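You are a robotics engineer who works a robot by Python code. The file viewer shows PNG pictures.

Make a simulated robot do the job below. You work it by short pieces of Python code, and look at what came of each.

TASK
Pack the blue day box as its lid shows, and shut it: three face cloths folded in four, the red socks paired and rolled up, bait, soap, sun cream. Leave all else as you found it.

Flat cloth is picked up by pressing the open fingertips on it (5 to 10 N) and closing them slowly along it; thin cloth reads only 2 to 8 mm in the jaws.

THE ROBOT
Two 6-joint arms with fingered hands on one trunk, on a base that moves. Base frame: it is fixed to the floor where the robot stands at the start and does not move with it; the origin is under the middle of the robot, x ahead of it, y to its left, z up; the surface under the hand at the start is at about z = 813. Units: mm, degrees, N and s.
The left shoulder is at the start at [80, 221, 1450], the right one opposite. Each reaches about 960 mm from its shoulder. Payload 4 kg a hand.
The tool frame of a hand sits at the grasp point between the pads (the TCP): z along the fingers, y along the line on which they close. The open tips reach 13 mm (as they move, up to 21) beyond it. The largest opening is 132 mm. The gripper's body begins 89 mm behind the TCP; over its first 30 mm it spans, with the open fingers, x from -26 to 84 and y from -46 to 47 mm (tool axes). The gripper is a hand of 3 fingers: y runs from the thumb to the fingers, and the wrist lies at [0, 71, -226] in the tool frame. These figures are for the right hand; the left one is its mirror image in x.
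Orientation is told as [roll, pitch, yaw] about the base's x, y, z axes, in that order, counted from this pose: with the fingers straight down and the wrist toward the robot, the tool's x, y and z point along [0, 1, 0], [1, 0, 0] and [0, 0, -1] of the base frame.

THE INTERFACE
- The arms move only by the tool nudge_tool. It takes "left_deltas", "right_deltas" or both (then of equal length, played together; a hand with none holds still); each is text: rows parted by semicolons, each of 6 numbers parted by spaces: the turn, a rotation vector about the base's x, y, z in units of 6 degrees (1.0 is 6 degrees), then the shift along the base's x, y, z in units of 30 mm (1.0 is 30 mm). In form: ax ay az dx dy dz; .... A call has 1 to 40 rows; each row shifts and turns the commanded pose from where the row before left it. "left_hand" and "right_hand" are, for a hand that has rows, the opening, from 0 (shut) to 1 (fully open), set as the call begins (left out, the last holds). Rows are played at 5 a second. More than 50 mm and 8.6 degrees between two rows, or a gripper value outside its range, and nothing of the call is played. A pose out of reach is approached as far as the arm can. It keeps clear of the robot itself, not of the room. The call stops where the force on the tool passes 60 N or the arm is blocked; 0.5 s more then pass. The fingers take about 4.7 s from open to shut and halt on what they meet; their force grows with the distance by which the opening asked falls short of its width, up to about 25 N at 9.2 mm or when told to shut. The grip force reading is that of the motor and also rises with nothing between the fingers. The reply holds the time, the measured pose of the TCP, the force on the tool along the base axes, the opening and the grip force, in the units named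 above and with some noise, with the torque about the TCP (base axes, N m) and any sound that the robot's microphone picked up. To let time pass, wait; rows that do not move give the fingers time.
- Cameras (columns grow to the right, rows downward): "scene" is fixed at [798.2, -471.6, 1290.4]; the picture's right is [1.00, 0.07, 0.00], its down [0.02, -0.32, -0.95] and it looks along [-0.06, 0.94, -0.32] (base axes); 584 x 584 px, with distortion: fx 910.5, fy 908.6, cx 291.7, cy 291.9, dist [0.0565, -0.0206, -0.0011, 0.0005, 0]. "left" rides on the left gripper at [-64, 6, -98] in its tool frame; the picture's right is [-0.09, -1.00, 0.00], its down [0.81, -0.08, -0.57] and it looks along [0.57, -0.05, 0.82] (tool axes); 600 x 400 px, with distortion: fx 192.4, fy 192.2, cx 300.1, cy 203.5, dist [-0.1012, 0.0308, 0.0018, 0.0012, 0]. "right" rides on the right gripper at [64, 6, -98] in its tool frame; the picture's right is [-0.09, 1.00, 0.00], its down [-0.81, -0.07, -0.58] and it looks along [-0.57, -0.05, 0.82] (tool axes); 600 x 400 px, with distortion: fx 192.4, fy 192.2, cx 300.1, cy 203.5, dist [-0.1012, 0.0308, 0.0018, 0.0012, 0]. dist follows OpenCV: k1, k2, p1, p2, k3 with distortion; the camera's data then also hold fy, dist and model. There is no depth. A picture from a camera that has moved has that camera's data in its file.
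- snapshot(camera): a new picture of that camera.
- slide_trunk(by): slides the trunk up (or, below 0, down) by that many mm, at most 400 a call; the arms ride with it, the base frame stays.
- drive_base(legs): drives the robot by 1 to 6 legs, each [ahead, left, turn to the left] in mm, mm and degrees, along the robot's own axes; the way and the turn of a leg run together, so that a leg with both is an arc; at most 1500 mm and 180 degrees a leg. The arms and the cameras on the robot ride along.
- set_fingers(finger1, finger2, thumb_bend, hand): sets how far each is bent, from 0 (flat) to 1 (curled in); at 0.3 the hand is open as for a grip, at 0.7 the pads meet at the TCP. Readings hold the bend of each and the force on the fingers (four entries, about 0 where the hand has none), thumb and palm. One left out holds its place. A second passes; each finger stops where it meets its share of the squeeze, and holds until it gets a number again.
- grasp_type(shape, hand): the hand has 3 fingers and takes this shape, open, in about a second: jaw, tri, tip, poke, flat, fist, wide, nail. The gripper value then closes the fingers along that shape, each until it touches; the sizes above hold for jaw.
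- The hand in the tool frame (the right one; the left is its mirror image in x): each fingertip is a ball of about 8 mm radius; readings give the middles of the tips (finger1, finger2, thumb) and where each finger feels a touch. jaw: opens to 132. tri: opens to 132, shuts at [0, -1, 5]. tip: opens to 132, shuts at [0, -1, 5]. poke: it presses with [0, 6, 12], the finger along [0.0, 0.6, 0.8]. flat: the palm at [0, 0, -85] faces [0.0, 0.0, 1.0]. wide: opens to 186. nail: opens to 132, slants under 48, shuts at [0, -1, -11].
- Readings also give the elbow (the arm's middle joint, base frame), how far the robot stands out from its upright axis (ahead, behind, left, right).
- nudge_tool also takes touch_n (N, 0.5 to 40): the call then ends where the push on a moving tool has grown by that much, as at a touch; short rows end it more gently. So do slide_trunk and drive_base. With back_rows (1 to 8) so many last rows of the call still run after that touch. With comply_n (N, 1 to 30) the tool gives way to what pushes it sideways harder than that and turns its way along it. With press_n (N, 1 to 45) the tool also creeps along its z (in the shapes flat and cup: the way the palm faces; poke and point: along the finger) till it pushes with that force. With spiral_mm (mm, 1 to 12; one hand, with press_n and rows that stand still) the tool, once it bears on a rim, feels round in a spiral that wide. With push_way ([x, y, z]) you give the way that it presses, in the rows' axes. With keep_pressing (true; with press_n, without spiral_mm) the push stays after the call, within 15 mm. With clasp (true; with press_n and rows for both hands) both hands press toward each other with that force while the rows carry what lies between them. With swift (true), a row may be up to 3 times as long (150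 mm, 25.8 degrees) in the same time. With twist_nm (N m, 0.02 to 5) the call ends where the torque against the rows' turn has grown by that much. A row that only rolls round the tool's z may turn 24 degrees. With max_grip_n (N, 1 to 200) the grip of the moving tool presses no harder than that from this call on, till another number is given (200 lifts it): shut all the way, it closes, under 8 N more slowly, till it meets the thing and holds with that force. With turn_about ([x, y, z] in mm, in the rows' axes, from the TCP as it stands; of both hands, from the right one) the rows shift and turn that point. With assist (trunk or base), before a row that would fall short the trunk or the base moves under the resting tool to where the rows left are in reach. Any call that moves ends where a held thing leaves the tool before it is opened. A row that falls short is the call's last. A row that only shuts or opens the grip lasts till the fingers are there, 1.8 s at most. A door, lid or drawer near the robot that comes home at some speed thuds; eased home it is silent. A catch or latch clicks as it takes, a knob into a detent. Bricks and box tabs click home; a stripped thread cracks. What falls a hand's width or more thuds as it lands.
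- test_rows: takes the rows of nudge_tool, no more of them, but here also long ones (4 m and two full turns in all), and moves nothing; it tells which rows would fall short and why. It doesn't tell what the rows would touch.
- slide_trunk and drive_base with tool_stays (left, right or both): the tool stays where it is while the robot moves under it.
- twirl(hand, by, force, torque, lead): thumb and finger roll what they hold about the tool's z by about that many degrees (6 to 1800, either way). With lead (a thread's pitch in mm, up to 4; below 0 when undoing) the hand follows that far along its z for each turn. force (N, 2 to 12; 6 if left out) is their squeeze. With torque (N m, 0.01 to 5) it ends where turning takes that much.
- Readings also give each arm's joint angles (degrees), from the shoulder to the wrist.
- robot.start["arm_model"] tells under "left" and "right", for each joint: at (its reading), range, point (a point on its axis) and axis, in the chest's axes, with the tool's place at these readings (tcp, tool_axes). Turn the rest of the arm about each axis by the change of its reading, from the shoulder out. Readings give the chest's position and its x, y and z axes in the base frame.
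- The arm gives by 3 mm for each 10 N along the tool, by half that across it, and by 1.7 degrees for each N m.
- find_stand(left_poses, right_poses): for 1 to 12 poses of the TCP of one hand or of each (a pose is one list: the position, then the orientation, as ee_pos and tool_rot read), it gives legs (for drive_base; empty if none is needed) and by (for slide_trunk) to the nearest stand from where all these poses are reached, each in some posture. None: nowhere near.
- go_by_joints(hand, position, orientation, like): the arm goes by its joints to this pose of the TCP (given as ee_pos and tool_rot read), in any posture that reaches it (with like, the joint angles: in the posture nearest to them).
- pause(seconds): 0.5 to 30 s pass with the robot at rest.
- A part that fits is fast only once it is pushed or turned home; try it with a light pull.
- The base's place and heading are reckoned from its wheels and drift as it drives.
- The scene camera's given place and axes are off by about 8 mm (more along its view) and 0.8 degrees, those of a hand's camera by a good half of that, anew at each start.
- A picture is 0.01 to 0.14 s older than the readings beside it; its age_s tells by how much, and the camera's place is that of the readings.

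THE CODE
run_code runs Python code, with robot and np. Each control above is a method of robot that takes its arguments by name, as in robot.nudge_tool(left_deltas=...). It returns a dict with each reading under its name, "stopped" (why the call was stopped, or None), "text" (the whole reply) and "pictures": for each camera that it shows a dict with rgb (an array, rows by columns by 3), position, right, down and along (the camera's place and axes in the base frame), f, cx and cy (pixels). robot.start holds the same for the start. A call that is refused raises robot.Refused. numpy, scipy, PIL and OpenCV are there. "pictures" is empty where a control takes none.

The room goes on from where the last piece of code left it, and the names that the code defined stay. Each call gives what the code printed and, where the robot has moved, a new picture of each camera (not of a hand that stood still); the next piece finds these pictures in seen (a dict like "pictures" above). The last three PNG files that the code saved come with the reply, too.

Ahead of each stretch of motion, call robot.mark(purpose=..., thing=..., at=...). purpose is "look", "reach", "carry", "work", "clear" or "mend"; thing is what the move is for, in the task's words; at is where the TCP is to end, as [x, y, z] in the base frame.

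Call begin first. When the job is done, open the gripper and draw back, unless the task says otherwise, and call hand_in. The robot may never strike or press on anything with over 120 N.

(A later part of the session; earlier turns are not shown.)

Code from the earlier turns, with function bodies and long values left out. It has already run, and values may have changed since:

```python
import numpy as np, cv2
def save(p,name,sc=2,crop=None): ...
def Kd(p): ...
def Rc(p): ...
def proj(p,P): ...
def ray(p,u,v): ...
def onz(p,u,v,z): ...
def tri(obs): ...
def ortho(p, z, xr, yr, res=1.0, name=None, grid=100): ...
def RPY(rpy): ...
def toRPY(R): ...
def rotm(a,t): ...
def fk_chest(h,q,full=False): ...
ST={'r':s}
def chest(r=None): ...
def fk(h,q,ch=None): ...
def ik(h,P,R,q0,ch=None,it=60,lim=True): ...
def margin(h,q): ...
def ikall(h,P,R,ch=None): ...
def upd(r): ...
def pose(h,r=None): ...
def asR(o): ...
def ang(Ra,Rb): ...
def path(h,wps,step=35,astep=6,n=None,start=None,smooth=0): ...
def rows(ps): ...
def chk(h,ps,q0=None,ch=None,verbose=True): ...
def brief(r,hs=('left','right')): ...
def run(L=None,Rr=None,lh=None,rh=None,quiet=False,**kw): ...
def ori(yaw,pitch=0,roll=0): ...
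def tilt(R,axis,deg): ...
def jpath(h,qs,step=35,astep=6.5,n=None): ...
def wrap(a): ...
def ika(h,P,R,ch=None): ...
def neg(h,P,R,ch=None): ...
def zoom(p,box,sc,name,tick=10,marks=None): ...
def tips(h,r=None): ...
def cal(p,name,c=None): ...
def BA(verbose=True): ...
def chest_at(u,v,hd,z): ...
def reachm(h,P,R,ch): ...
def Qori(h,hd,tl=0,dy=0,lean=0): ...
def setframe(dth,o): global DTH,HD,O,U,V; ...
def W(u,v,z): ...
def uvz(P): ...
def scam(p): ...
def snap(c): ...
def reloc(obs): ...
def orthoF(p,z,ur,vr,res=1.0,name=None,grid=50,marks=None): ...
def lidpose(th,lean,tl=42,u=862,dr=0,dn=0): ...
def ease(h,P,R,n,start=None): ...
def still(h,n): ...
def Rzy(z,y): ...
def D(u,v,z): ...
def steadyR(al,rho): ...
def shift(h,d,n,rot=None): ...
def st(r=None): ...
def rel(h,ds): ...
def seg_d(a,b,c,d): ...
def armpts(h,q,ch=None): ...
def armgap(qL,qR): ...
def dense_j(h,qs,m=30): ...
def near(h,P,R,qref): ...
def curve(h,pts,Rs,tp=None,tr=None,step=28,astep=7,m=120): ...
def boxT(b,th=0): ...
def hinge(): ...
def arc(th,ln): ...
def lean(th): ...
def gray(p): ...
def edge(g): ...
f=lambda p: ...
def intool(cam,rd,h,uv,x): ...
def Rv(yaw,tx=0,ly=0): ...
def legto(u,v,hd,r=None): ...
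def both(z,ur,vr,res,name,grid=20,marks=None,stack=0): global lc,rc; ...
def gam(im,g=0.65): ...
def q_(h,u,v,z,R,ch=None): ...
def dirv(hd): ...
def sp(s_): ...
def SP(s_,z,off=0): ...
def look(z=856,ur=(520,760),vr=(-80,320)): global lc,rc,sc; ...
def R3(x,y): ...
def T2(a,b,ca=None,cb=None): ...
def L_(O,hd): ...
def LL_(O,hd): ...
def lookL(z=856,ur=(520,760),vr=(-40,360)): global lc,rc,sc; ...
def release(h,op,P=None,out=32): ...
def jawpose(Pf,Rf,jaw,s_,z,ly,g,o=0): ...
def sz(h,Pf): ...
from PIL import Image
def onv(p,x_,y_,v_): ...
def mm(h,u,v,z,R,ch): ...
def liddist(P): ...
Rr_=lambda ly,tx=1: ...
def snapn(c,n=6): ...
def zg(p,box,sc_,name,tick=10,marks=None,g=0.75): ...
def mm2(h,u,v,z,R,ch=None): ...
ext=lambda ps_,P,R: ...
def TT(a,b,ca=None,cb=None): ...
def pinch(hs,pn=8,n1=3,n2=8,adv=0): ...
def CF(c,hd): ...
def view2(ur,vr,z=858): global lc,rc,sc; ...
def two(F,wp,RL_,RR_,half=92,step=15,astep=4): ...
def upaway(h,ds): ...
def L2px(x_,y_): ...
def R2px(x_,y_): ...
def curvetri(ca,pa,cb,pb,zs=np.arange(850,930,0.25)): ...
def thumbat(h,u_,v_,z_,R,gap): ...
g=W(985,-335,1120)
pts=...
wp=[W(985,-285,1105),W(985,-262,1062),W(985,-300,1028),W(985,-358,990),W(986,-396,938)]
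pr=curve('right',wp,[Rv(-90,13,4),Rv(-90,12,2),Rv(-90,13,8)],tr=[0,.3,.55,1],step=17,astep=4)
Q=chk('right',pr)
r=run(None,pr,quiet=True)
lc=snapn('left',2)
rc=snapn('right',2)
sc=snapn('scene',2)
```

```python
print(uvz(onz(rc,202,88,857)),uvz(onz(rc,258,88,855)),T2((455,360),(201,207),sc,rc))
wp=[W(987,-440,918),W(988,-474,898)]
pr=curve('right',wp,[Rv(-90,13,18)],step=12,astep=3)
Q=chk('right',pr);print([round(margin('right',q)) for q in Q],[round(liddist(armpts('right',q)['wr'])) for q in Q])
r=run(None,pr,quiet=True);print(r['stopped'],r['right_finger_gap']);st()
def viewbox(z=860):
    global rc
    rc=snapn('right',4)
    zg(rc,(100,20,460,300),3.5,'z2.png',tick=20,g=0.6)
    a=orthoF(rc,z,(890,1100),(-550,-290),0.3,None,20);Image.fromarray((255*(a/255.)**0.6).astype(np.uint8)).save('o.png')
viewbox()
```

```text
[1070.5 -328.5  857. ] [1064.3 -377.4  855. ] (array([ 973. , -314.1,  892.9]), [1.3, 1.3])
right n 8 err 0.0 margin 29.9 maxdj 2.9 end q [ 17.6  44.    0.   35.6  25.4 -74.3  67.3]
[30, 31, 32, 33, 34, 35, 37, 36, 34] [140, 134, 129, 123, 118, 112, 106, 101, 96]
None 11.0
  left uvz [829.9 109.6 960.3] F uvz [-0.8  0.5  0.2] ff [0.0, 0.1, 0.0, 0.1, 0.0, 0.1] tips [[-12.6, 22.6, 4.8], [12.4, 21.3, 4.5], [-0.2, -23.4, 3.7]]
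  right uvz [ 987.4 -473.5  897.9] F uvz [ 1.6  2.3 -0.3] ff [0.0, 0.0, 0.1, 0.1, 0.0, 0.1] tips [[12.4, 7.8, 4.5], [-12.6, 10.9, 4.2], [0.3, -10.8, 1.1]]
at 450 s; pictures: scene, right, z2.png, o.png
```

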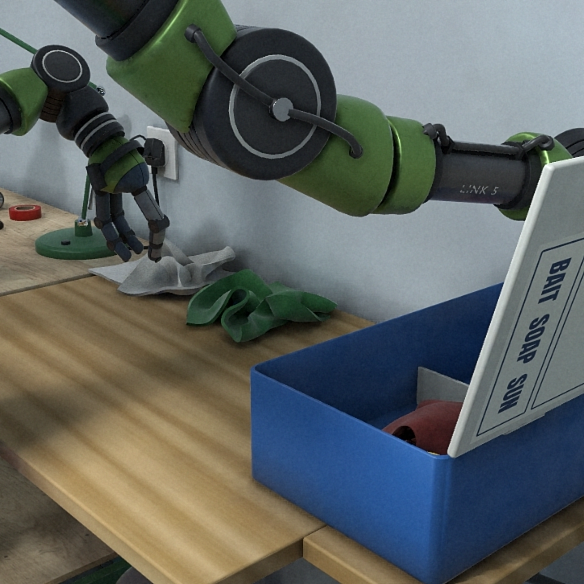

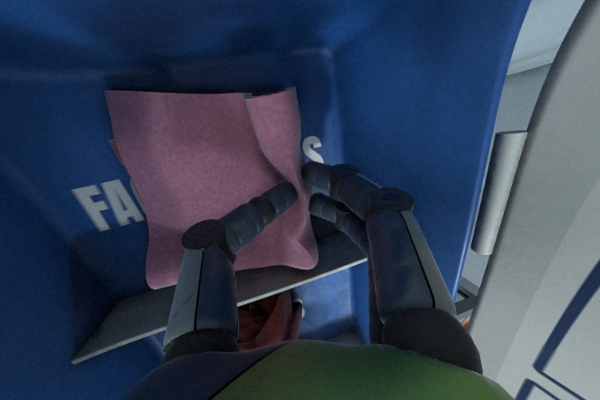

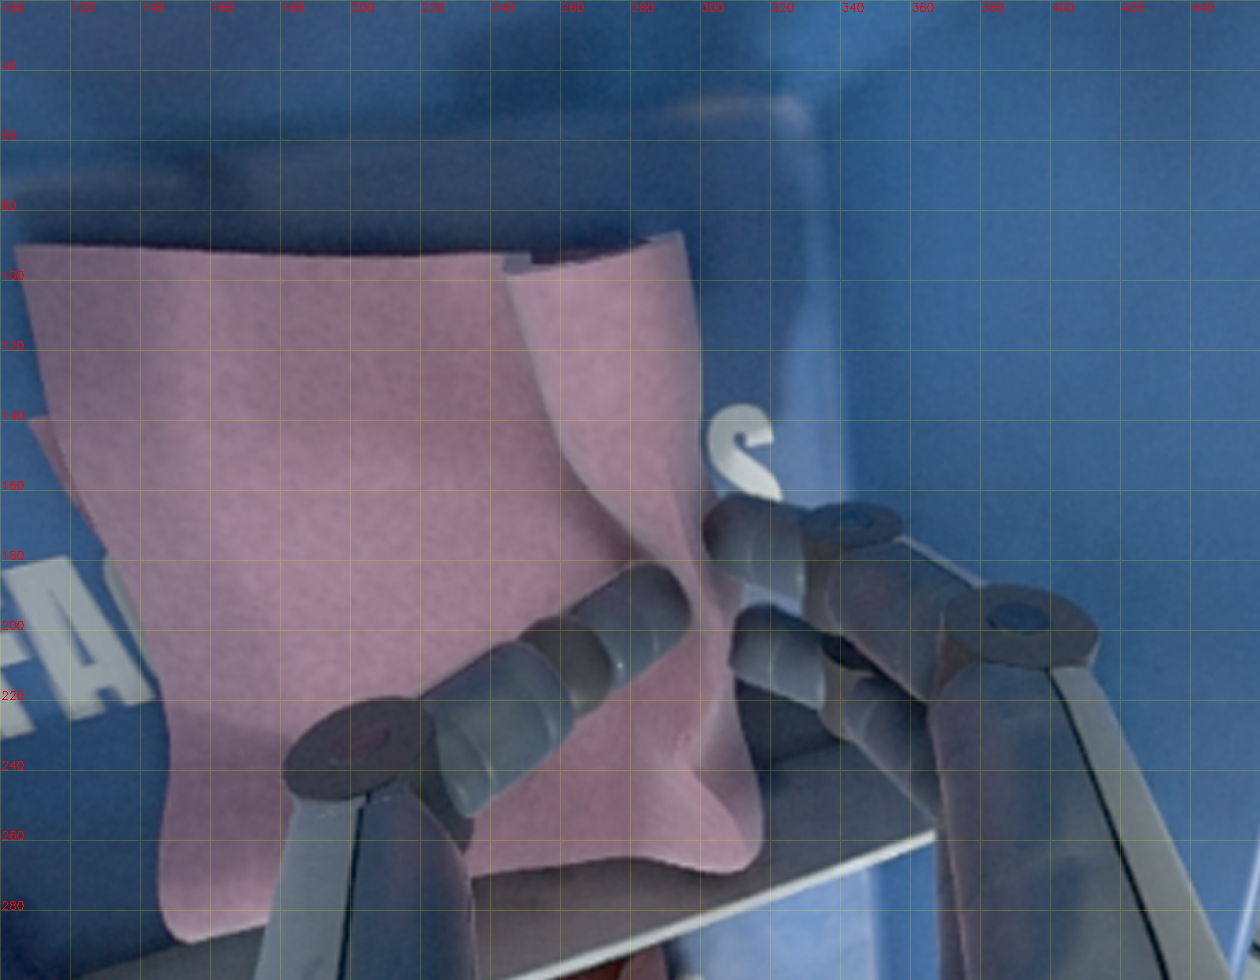

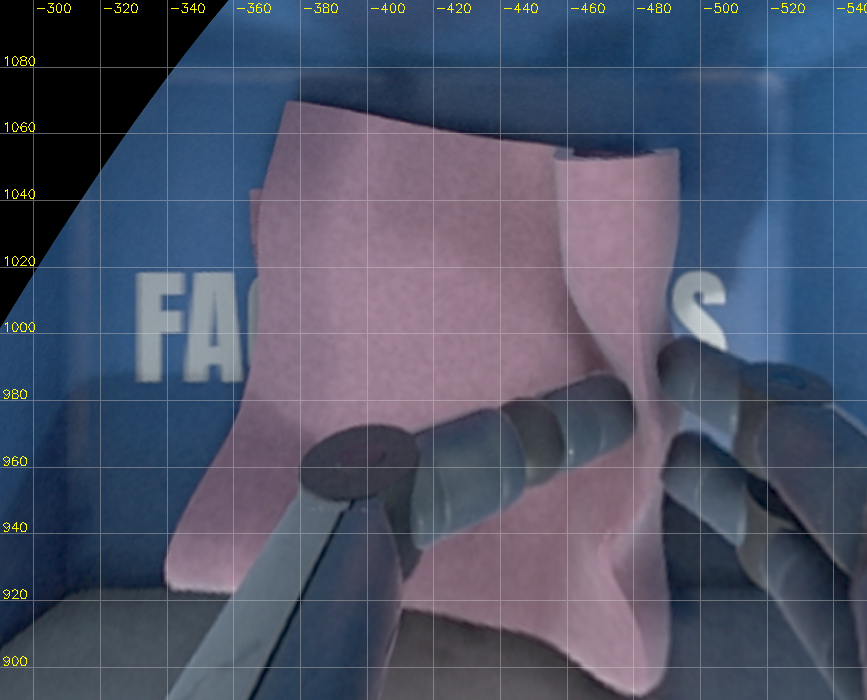

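```python
pr=upaway('right',[(0,-3,0),(0,-7,1),(0,-9,4),(0,-9,14),(-1,-8,30),(-3,-3,52),(-6,8,78),(-10,24,102)])
Q=chk('right',pr);print([round(liddist(armpts('right',q)['wr'])) for q in Q])
robot.mark(purpose='clear',thing='pink face cloth',at=pr[-1][0].tolist())
r=run(None,pr,rh=0.2,quiet=True);print(r['stopped'],r['right_finger_gap']);st()
viewbox()
```

```text
right n 8 err 0.0 margin 21.3 maxdj 7.0 end q [ 15.5  37.7   0.   64.1  24.1 -93.7  78.8]
[97, 94, 90, 89, 91, 97, 107, 124, 146]
None 26.5
  left uvz [830.2 109.6 960.2] F uvz [-1.2  0.5  0.1] ff [0.0, 0.0, 0.1, 0.0, 0.1, 0.1] tips [[-12.6, 22.6, 4.8], [12.4, 21.3, 4.5], [-0.2, -23.4, 3.7]]
  right uvz [ 976.9 -449.5 1000.1] F uvz [ 2.1  1.5 -0.7] ff [0.0, 0.0, 0.0, 0.0, 0.0, 0.0] tips [[11.8, 22.0, 5.4], [-12.1, 21.6, 4.5], [-0.8, -22.6, 3.9]]
at 453 s; pictures: scene, right, z2.png, o.png
```

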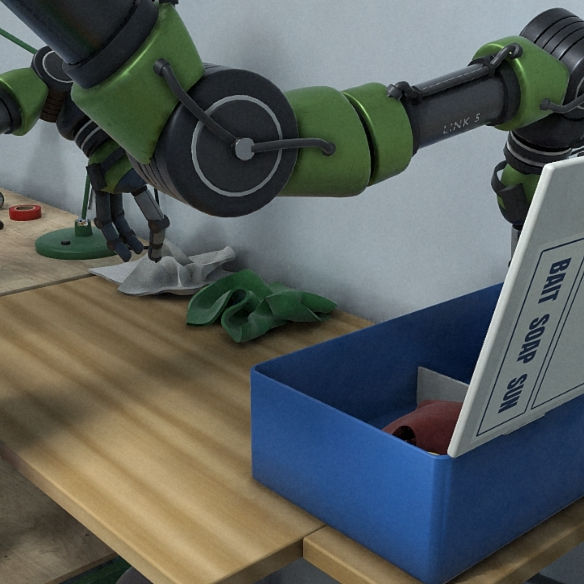

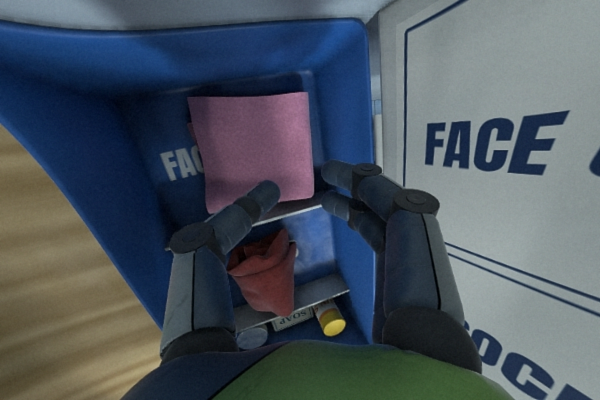

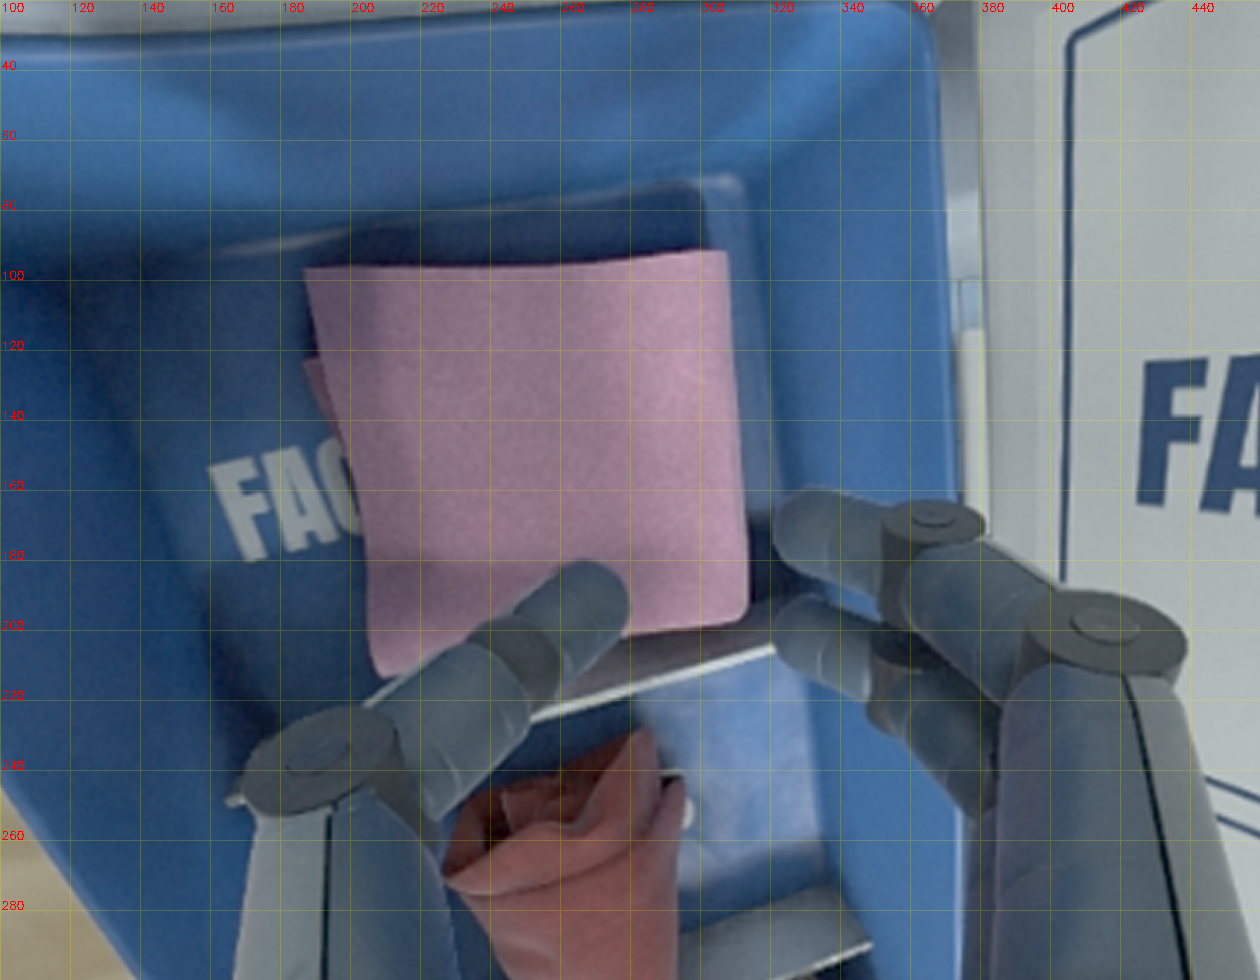

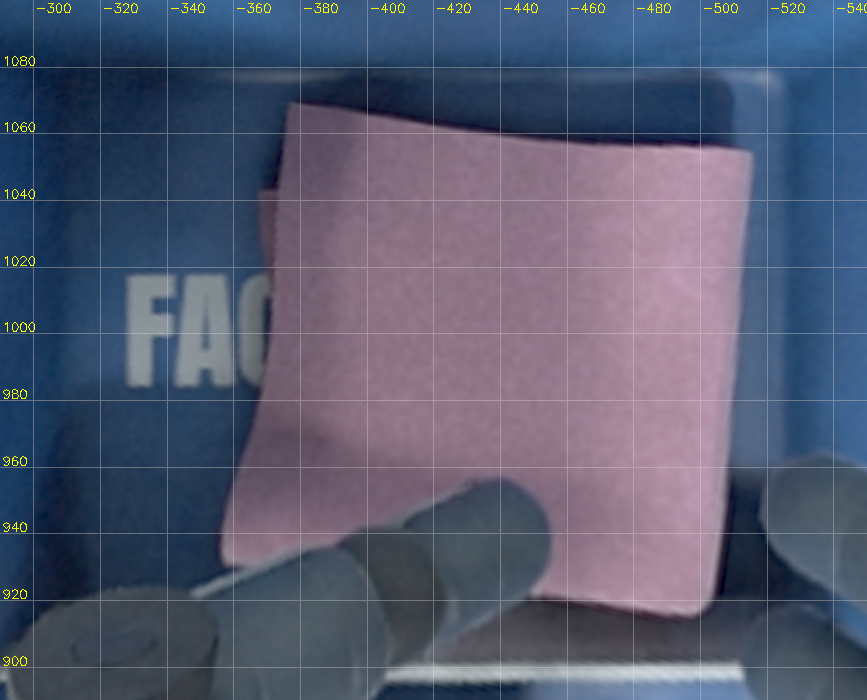

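```python
gL=W(880,68,915);gR=W(850,-150,975)
pr=curve('right',[W(945,-370,1020),W(900,-270,1015),gR],[Rv(-95,14,5),Rv(-100,12,-4)],step=30,astep=5)
pl=path('left',[(gL,Rv(138,-6,-6))],n=len(pr)-1)
QL=chk('left',pl);QR=chk('right',pr);print([round(armgap(a,b)) for a,b in zip(QL,QR)])
robot.mark(purpose='reach',thing='green face cloth',at=W(898,63,867).tolist())
r=run(pl,pr,lh=0.22,rh=0.2,quiet=True);print(r['stopped']);st()
lc=snapn('left',3);rc=snapn('right',3);sc=snapn('scene',2)
zg(lc,(160,0,560,260),3,'z1.png',tick=20,g=0.6)
zg(rc,(0,0,300,220),4,'z2.png',tick=20,g=0.6)
a=orthoF(lc,855,(840,1040),(-80,160),0.4,None,20);b=orthoF(rc,855,(840,1040),(-80,160),0.4,None,20);Image.fromarray((255*(np.concatenate([a,b],1)/255.)**0.6).astype(np.uint8)).save('o.png')
```

```text
left n 12 err 0.0 margin 24.4 maxdj 3.7 end q [ -4.2  16.1   0.   81.8  28.7 -60.7 130.7]
right n 12 err 0.0 margin 17.0 maxdj 5.5 end q [ -8.2  13.9   0.   94.9  36.7 -81.7 110.2]
[534, 521, 496, 469, 441, 414, 386, 357, 328, 299, 272, 245, 219]
None
  left uvz [880.3  68.3 914.2] F uvz [-0.5  0.4  0.9] ff [0.1, 0.0, 0.0, 0.0, 0.1, 0.0] tips [[-12.6, 22.6, 4.8], [12.4, 21.3, 4.5], [-0.2, -23.4, 3.7]]
  right uvz [ 850.3 -149.4  975.1] F uvz [-0.7  0.6 -1.5] ff [0.0, 0.0, 0.0, 0.0, 0.1, 0.0] tips [[11.8, 22.0, 5.4], [-12.1, 21.6, 4.5], [-0.8, -22.6, 3.9]]
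at 456 s; pictures: scene, right, left, z1.png, z2.png, o.png
```

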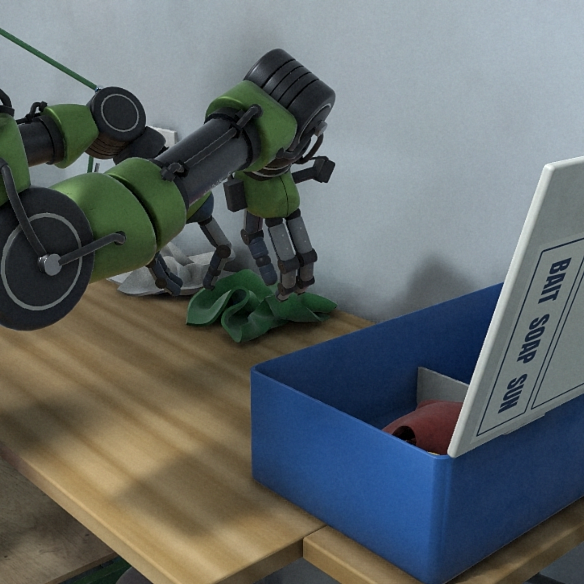

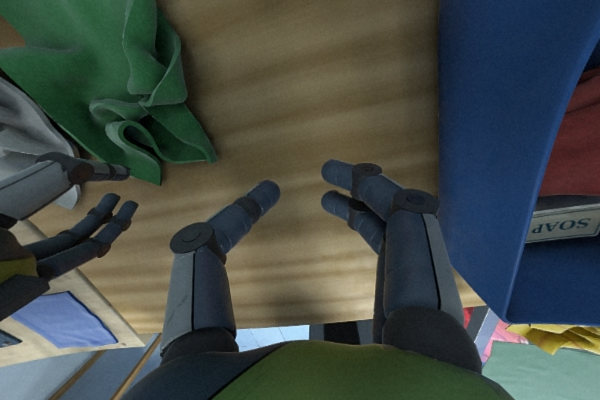

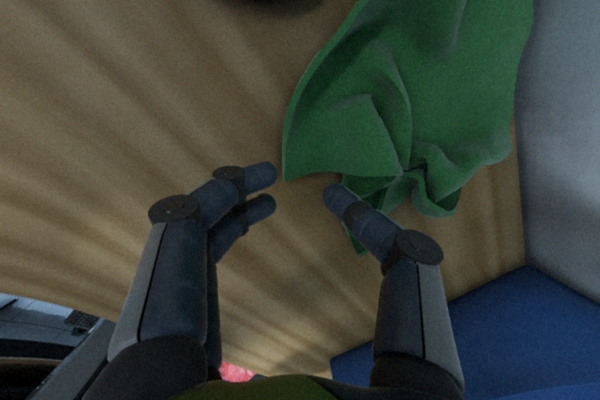

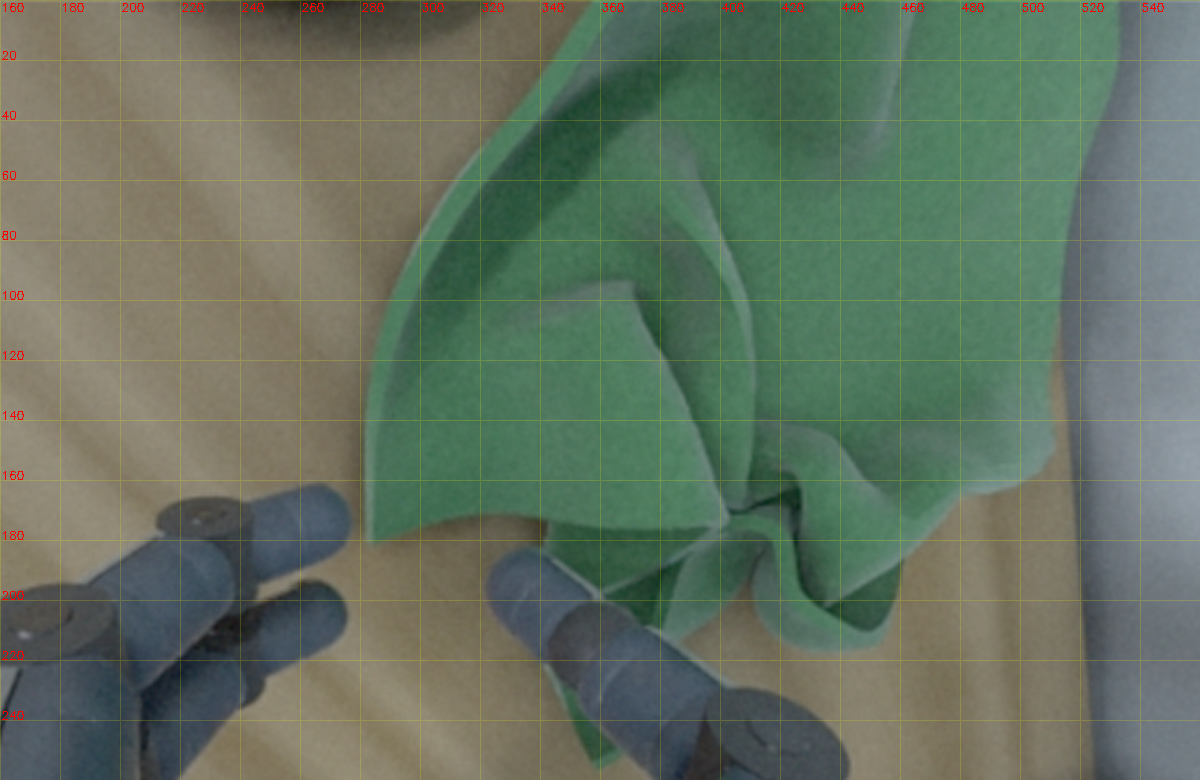

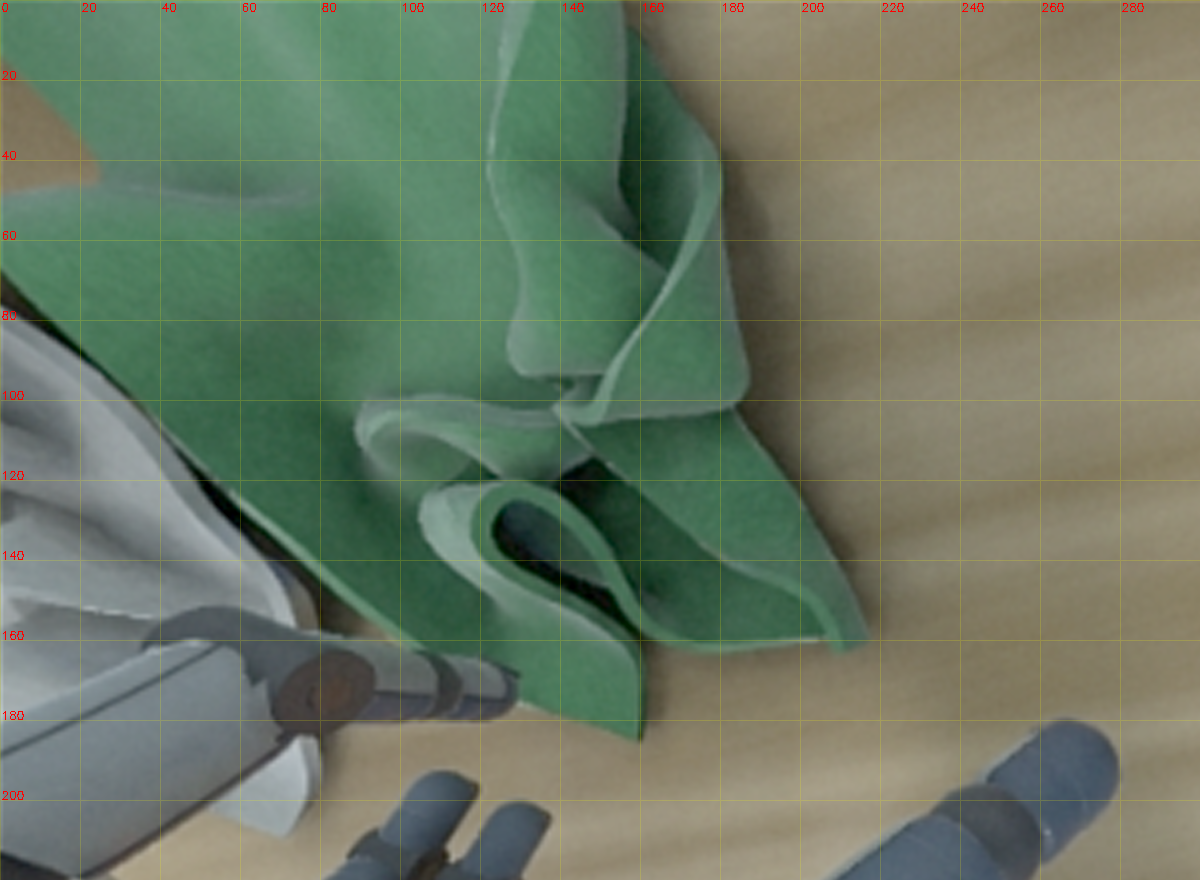

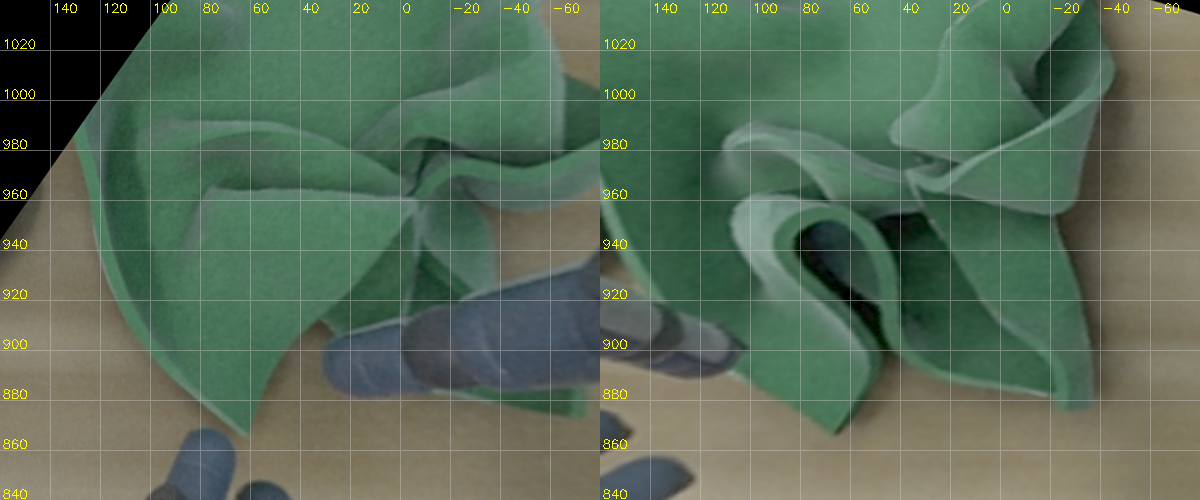

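```python
pl=curve('left',[W(889,66,885),W(898,65,869)],[Rv(148,0,0)],step=11,astep=3)
chk('left',pl)
r=run(pl,None,lh=0.19,quiet=True);print(r['stopped'])
lc=snapn('left',1);zg(lc,(200,80,440,260),4,'z1.png',tick=20,g=0.6)
r=pinch('left',pn=8,n1=3,n2=7)
lc=snapn('left',2);zg(lc,(200,80,440,260),4,'z2.png',tick=20,g=0.6)
```

```text
left n 5 err 0.0 margin 29.7 maxdj 4.4 end q [ -5.5  24.1   0.   63.9  23.2 -54.3 142.3]
None
pressed [('left', [898.0, 65.2, 867.2])] None
t 461.9 stopped: None
left pos [563.7, 699.3, 867.1] rot [-0.1, 0.2, -164.7] F [-0.3, 0.0, 7.9] gap 0.0 grip 25.1 q [-5.5, 23.3, 0.0, 65.1, 23.1, -54.2, 142.4]
  left uvz [898.9  65.3 867.1] F uvz [-1.4 -0.2  5.9] ff [0.1, 0.0, 0.1, 0.0, 0.0, 0.0] tips [[-11.7, 8.3, 5.7], [11.8, 5.6, 4.9], [0.0, -8.6, 4.2]]
  right uvz [ 850.6 -150.4  975.6] F uvz [-0.1  0.3 -1.4] ff [0.0, 0.0, 0.0, 0.0, 0.0, 0.0] tips [[11.8, 22.0, 5.4], [-12.1, 21.6, 4.5], [-0.8, -22.6, 3.9]]
at 462 s; pictures: scene, left, z1.png, z2.png
```

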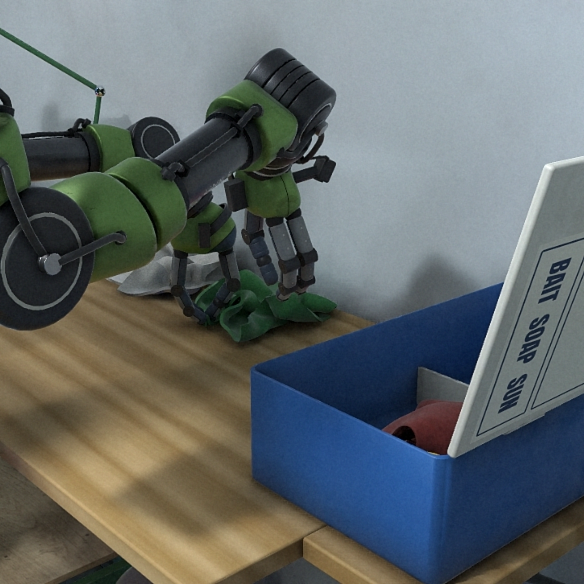

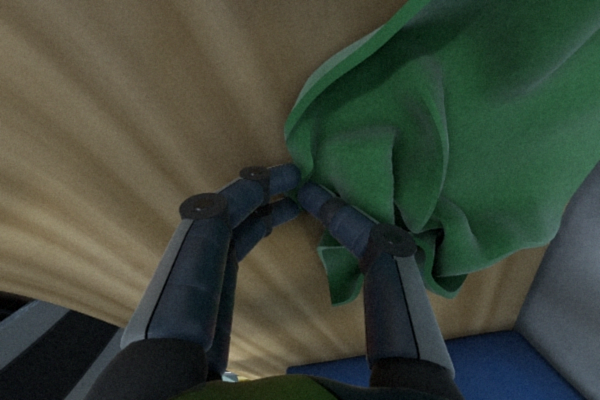

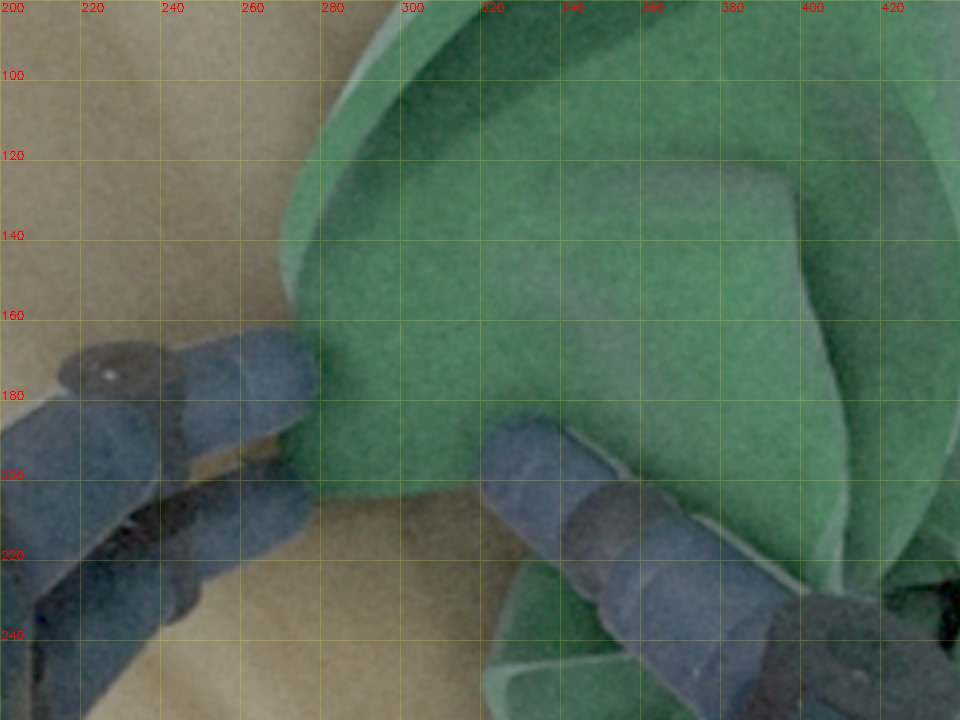

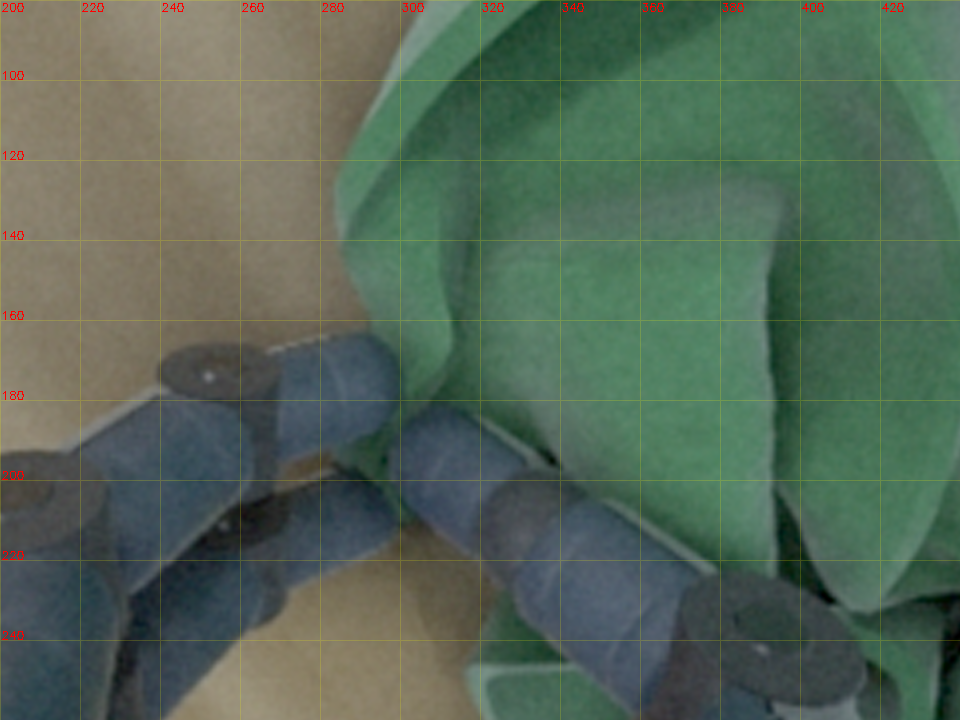

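```python
g=W(845,72,985)
robot.mark(purpose='work',thing='green face cloth (flatten)',at=g.tolist())
pl=curve('left',[W(890,67,905),g],[Rv(112,-10,-8)],step=16,astep=5)
chk('left',pl);r=run(pl,None,quiet=True);print(r['stopped']);st()
lc=snapn('left',2);rc=snapn('right',2);sc=snapn('scene',2)
zg(lc,(200,0,600,280),3,'z1.png',tick=20,g=0.6)
zg(rc,(0,0,340,260),3.5,'z2.png',tick=20,g=0.6)
a=orthoF(lc,855,(820,1080),(-150,160),0.5,None,20);b=orthoF(rc,855,(820,1080),(-150,160),0.5,None,20);Image.fromarray((255*(np.concatenate([a,b],1)/255.)**0.6).astype(np.uint8)).save('o.png')
```

```text
left n 9 err 0.0 margin 30.1 maxdj 4.3 end q [  0.4  14.2   0.   95.2  42.3 -84.1 109.2]
None
  left uvz [843.8  72.1 983.3] F uvz [-0.6  0.1  0.2] ff [0.0, 0.1, 0.0, 0.0, 0.1, 0.0] tips [[-12.8, 6.8, 5.0], [11.8, 6.4, 4.3], [0.2, -5.8, 4.1]]
  right uvz [ 850.7 -150.1  975.5] F uvz [-0.6  0.5 -0.9] ff [0.0, 0.1, 0.0, 0.1, 0.0, 0.0] tips [[11.8, 22.0, 5.4], [-12.1, 21.6, 4.5], [-0.8, -22.6, 3.9]]
at 465 s; pictures: scene, left, z1.png, z2.png, o.png
```

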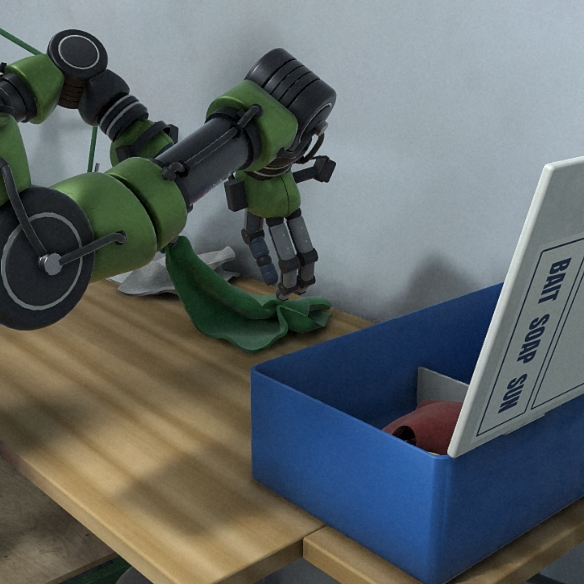

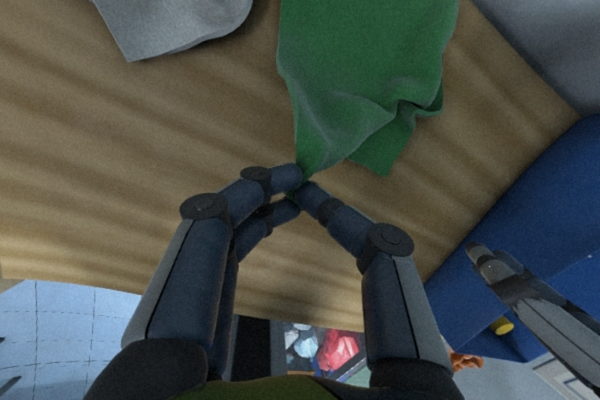

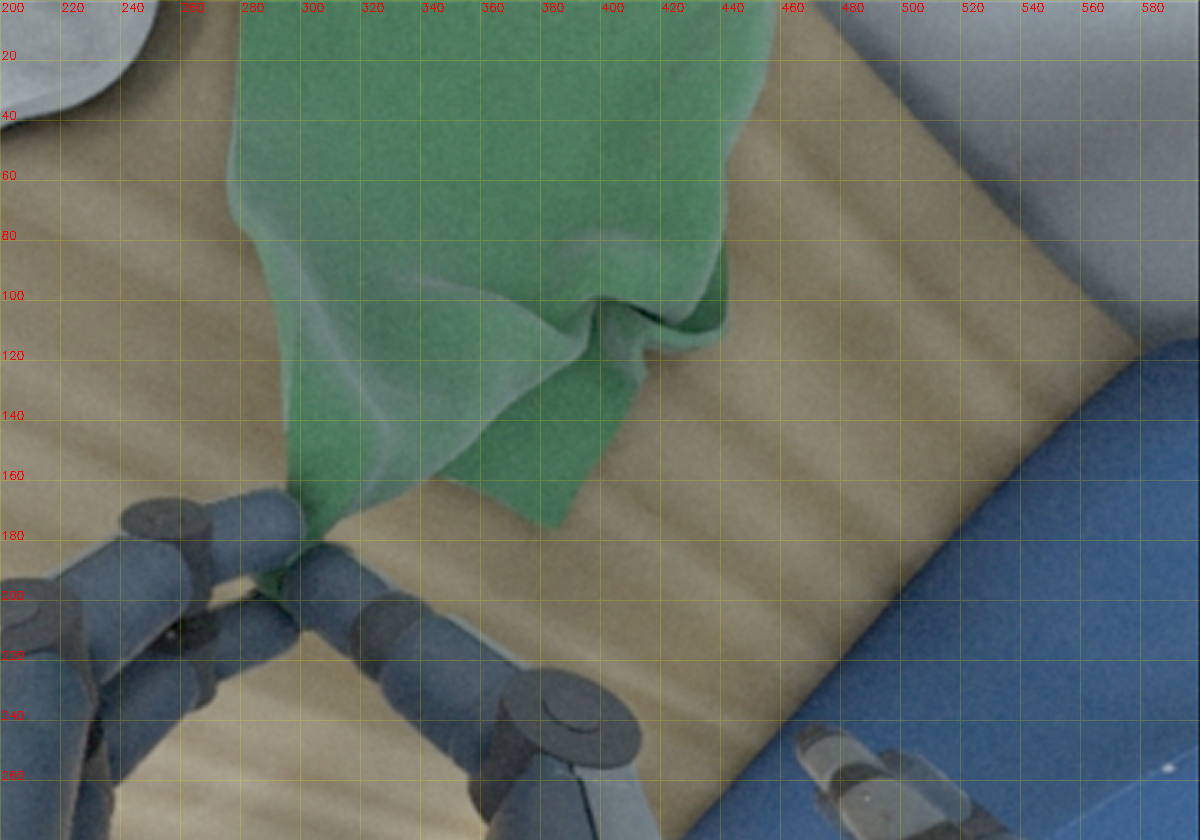

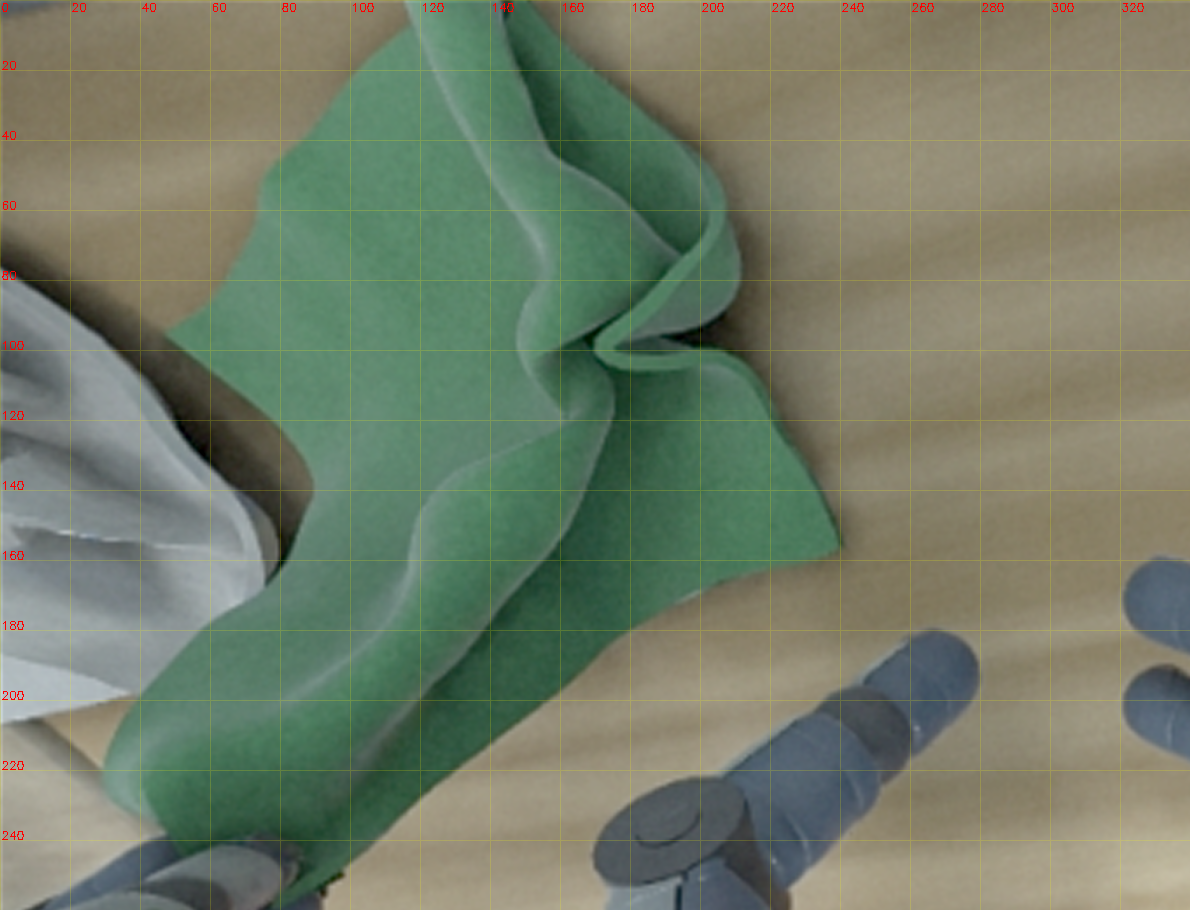

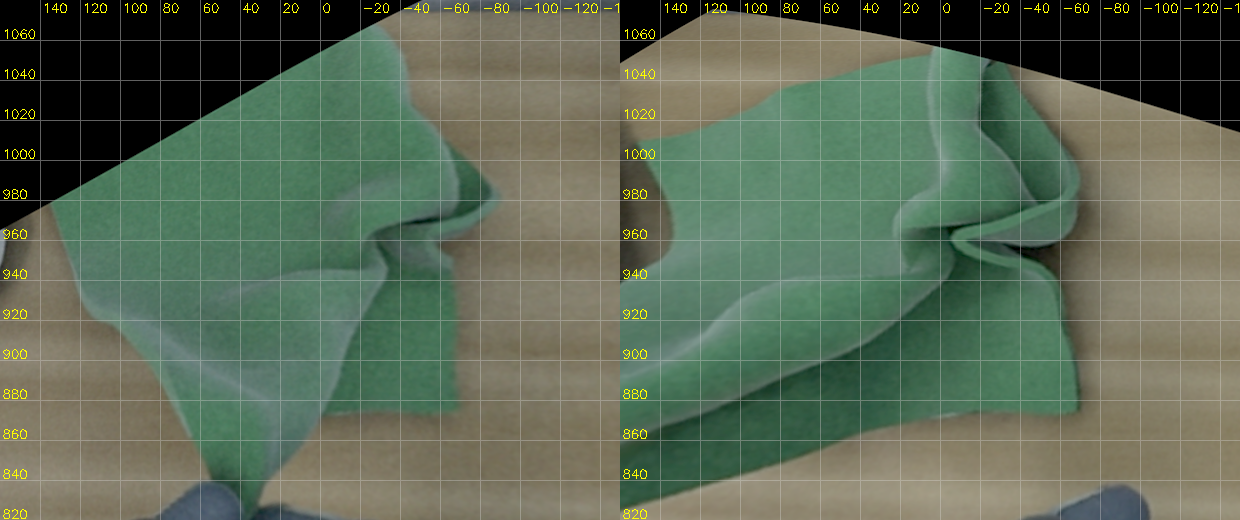

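```python
g=W(892,-43,869)
pr=curve('right',[W(878,-85,925),W(890,-48,890),g],[Rv(-94,2,-2),Rv(-93,0,0)],step=18,astep=4)
QR=chk('right',pr);print([round(armgap(np.array(ST['r']['left_joint angles']),b)) for b in QR])
t_=robot.test_rows(right_deltas=rows(pr));print(t_['text'][:100])
if 'every row is in reach' in t_['text']:
    robot.mark(purpose='reach',thing='green face cloth',at=g.tolist())
    r=run(None,pr,rh=0.19,quiet=True);print(r['stopped'])
    rc=snapn('right',1);zg(rc,(160,80,400,260),4,'z1.png',tick=20,g=0.6)
    r=pinch('right',pn=8,n1=3,n2=7)
    rc=snapn('right',2);zg(rc,(160,80,400,260),4,'z2.png',tick=20,g=0.6)
```

```text
right n 9 err 0.0 margin 33.2 maxdj 7.8 end q [-17.   38.3   0.   40.1  40.2 -66.3 100.6]
[221, 208, 195, 183, 171, 160, 147, 136, 128, 125]
every row is in reach
right fingertips at the last pose, as now bent (base frame): [[662.0, 613.0, 8
None
pressed [('right', [892.1, -42.7, 867.3])] None
t 471.2 stopped: None
right pos [639.5, 621.2, 865.2] rot [0.2, -0.1, -45.8] F [0.9, -2.1, 7.7] gap 0.0 grip 25.3 q [-17.1, 37.3, 0.0, 41.6, 39.9, -66.3, 100.9]
  left uvz [843.5  71.9 983.4] F uvz [-0.1  0.   0.1] ff [0.0, 0.1, 0.0, 0.0, 0.0, 0.0] tips [[-12.8, 6.8, 5.0], [11.8, 6.4, 4.3], [0.2, -5.8, 4.1]]
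  right uvz [893.  -43.4 865.2] F uvz [-0.8 -1.1  6.9] ff [0.0, 0.0, 0.1, 0.0, 0.0, 0.0] tips [[11.8, 1.4, 2.6], [-13.0, -1.4, 4.2], [-0.6, -1.6, 1.2]]
at 471 s; pictures: scene, right, z1.png, z2.png
```

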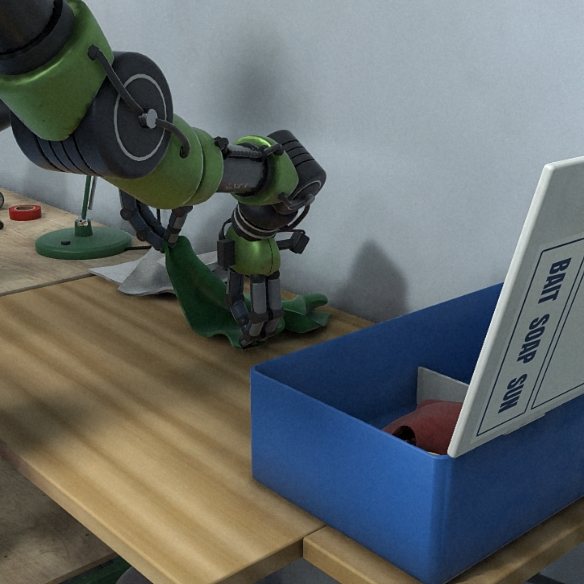

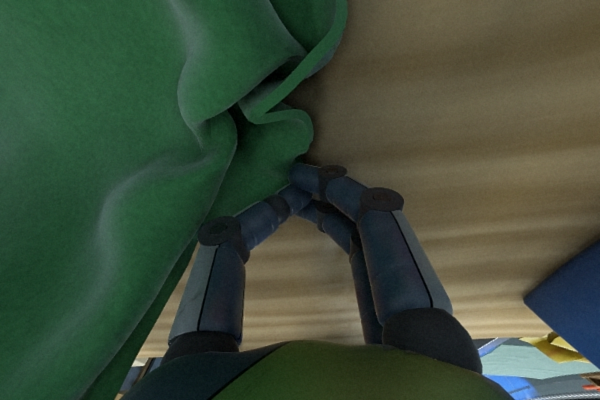

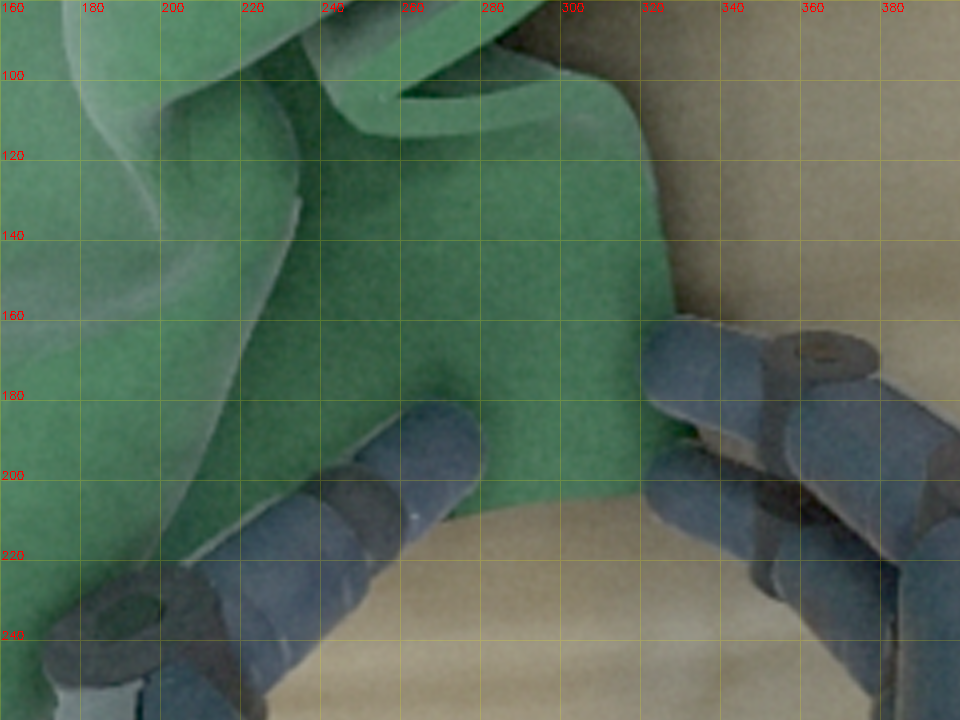

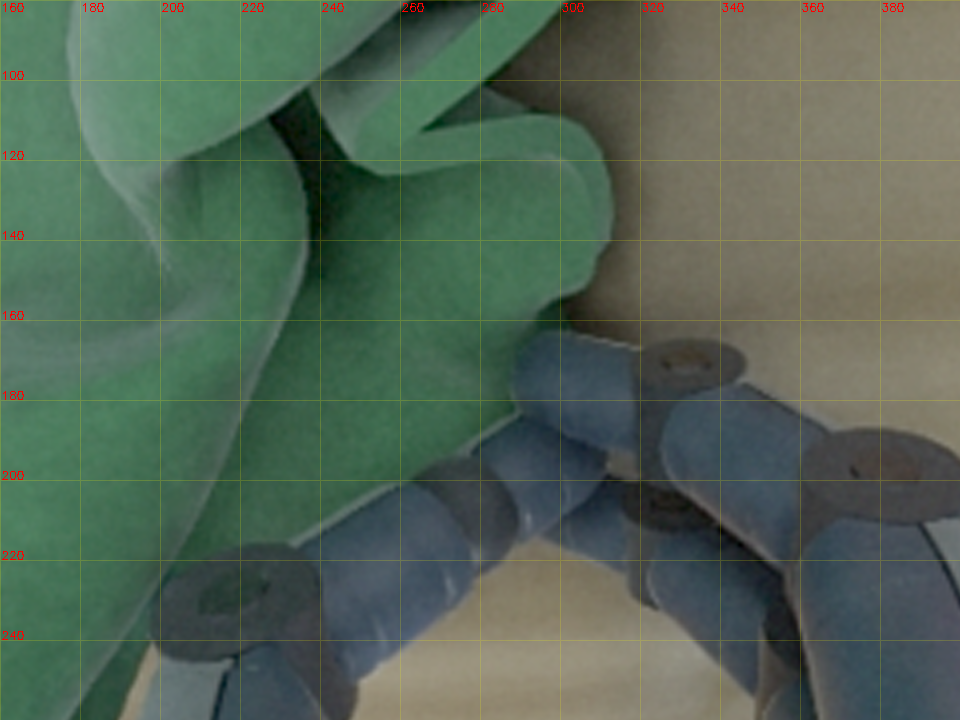

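```python
robot.mark(purpose='work',thing='green face cloth (flatten)',at=W(884,-52,900).tolist())
pr=path('right',[(W(884,-52,900),Rv(-96,2,-2))],n=3)
r=run(None,pr,quiet=True);print(r['stopped']);st()
rc=snapn('right',2);zg(rc,(160,60,400,260),4,'z2.png',tick=20,g=0.6)
sc=snapn('scene',2);zg(sc,(160,240,340,370),6,'z3.png',tick=20,g=0.6)
```

```text
None
  left uvz [844.3  72.2 983. ] F uvz [-0.3 -0.1  0.3] ff [0.0, 0.0, 0.0, 0.0, 0.0, 0.0] tips [[-12.8, 6.8, 5.0], [11.8, 6.4, 4.3], [0.2, -5.8, 4.1]]
  right uvz [883.1 -51.8 895.9] F uvz [ 0.2  0.5 -1.6] ff [0.1, 0.1, 0.0, 0.0, 0.1, 0.0] tips [[11.6, 1.2, 4.5], [-12.1, 0.6, 3.5], [-0.6, -1.6, 1.2]]
at 473 s; pictures: scene, right, z2.png, z3.png
```

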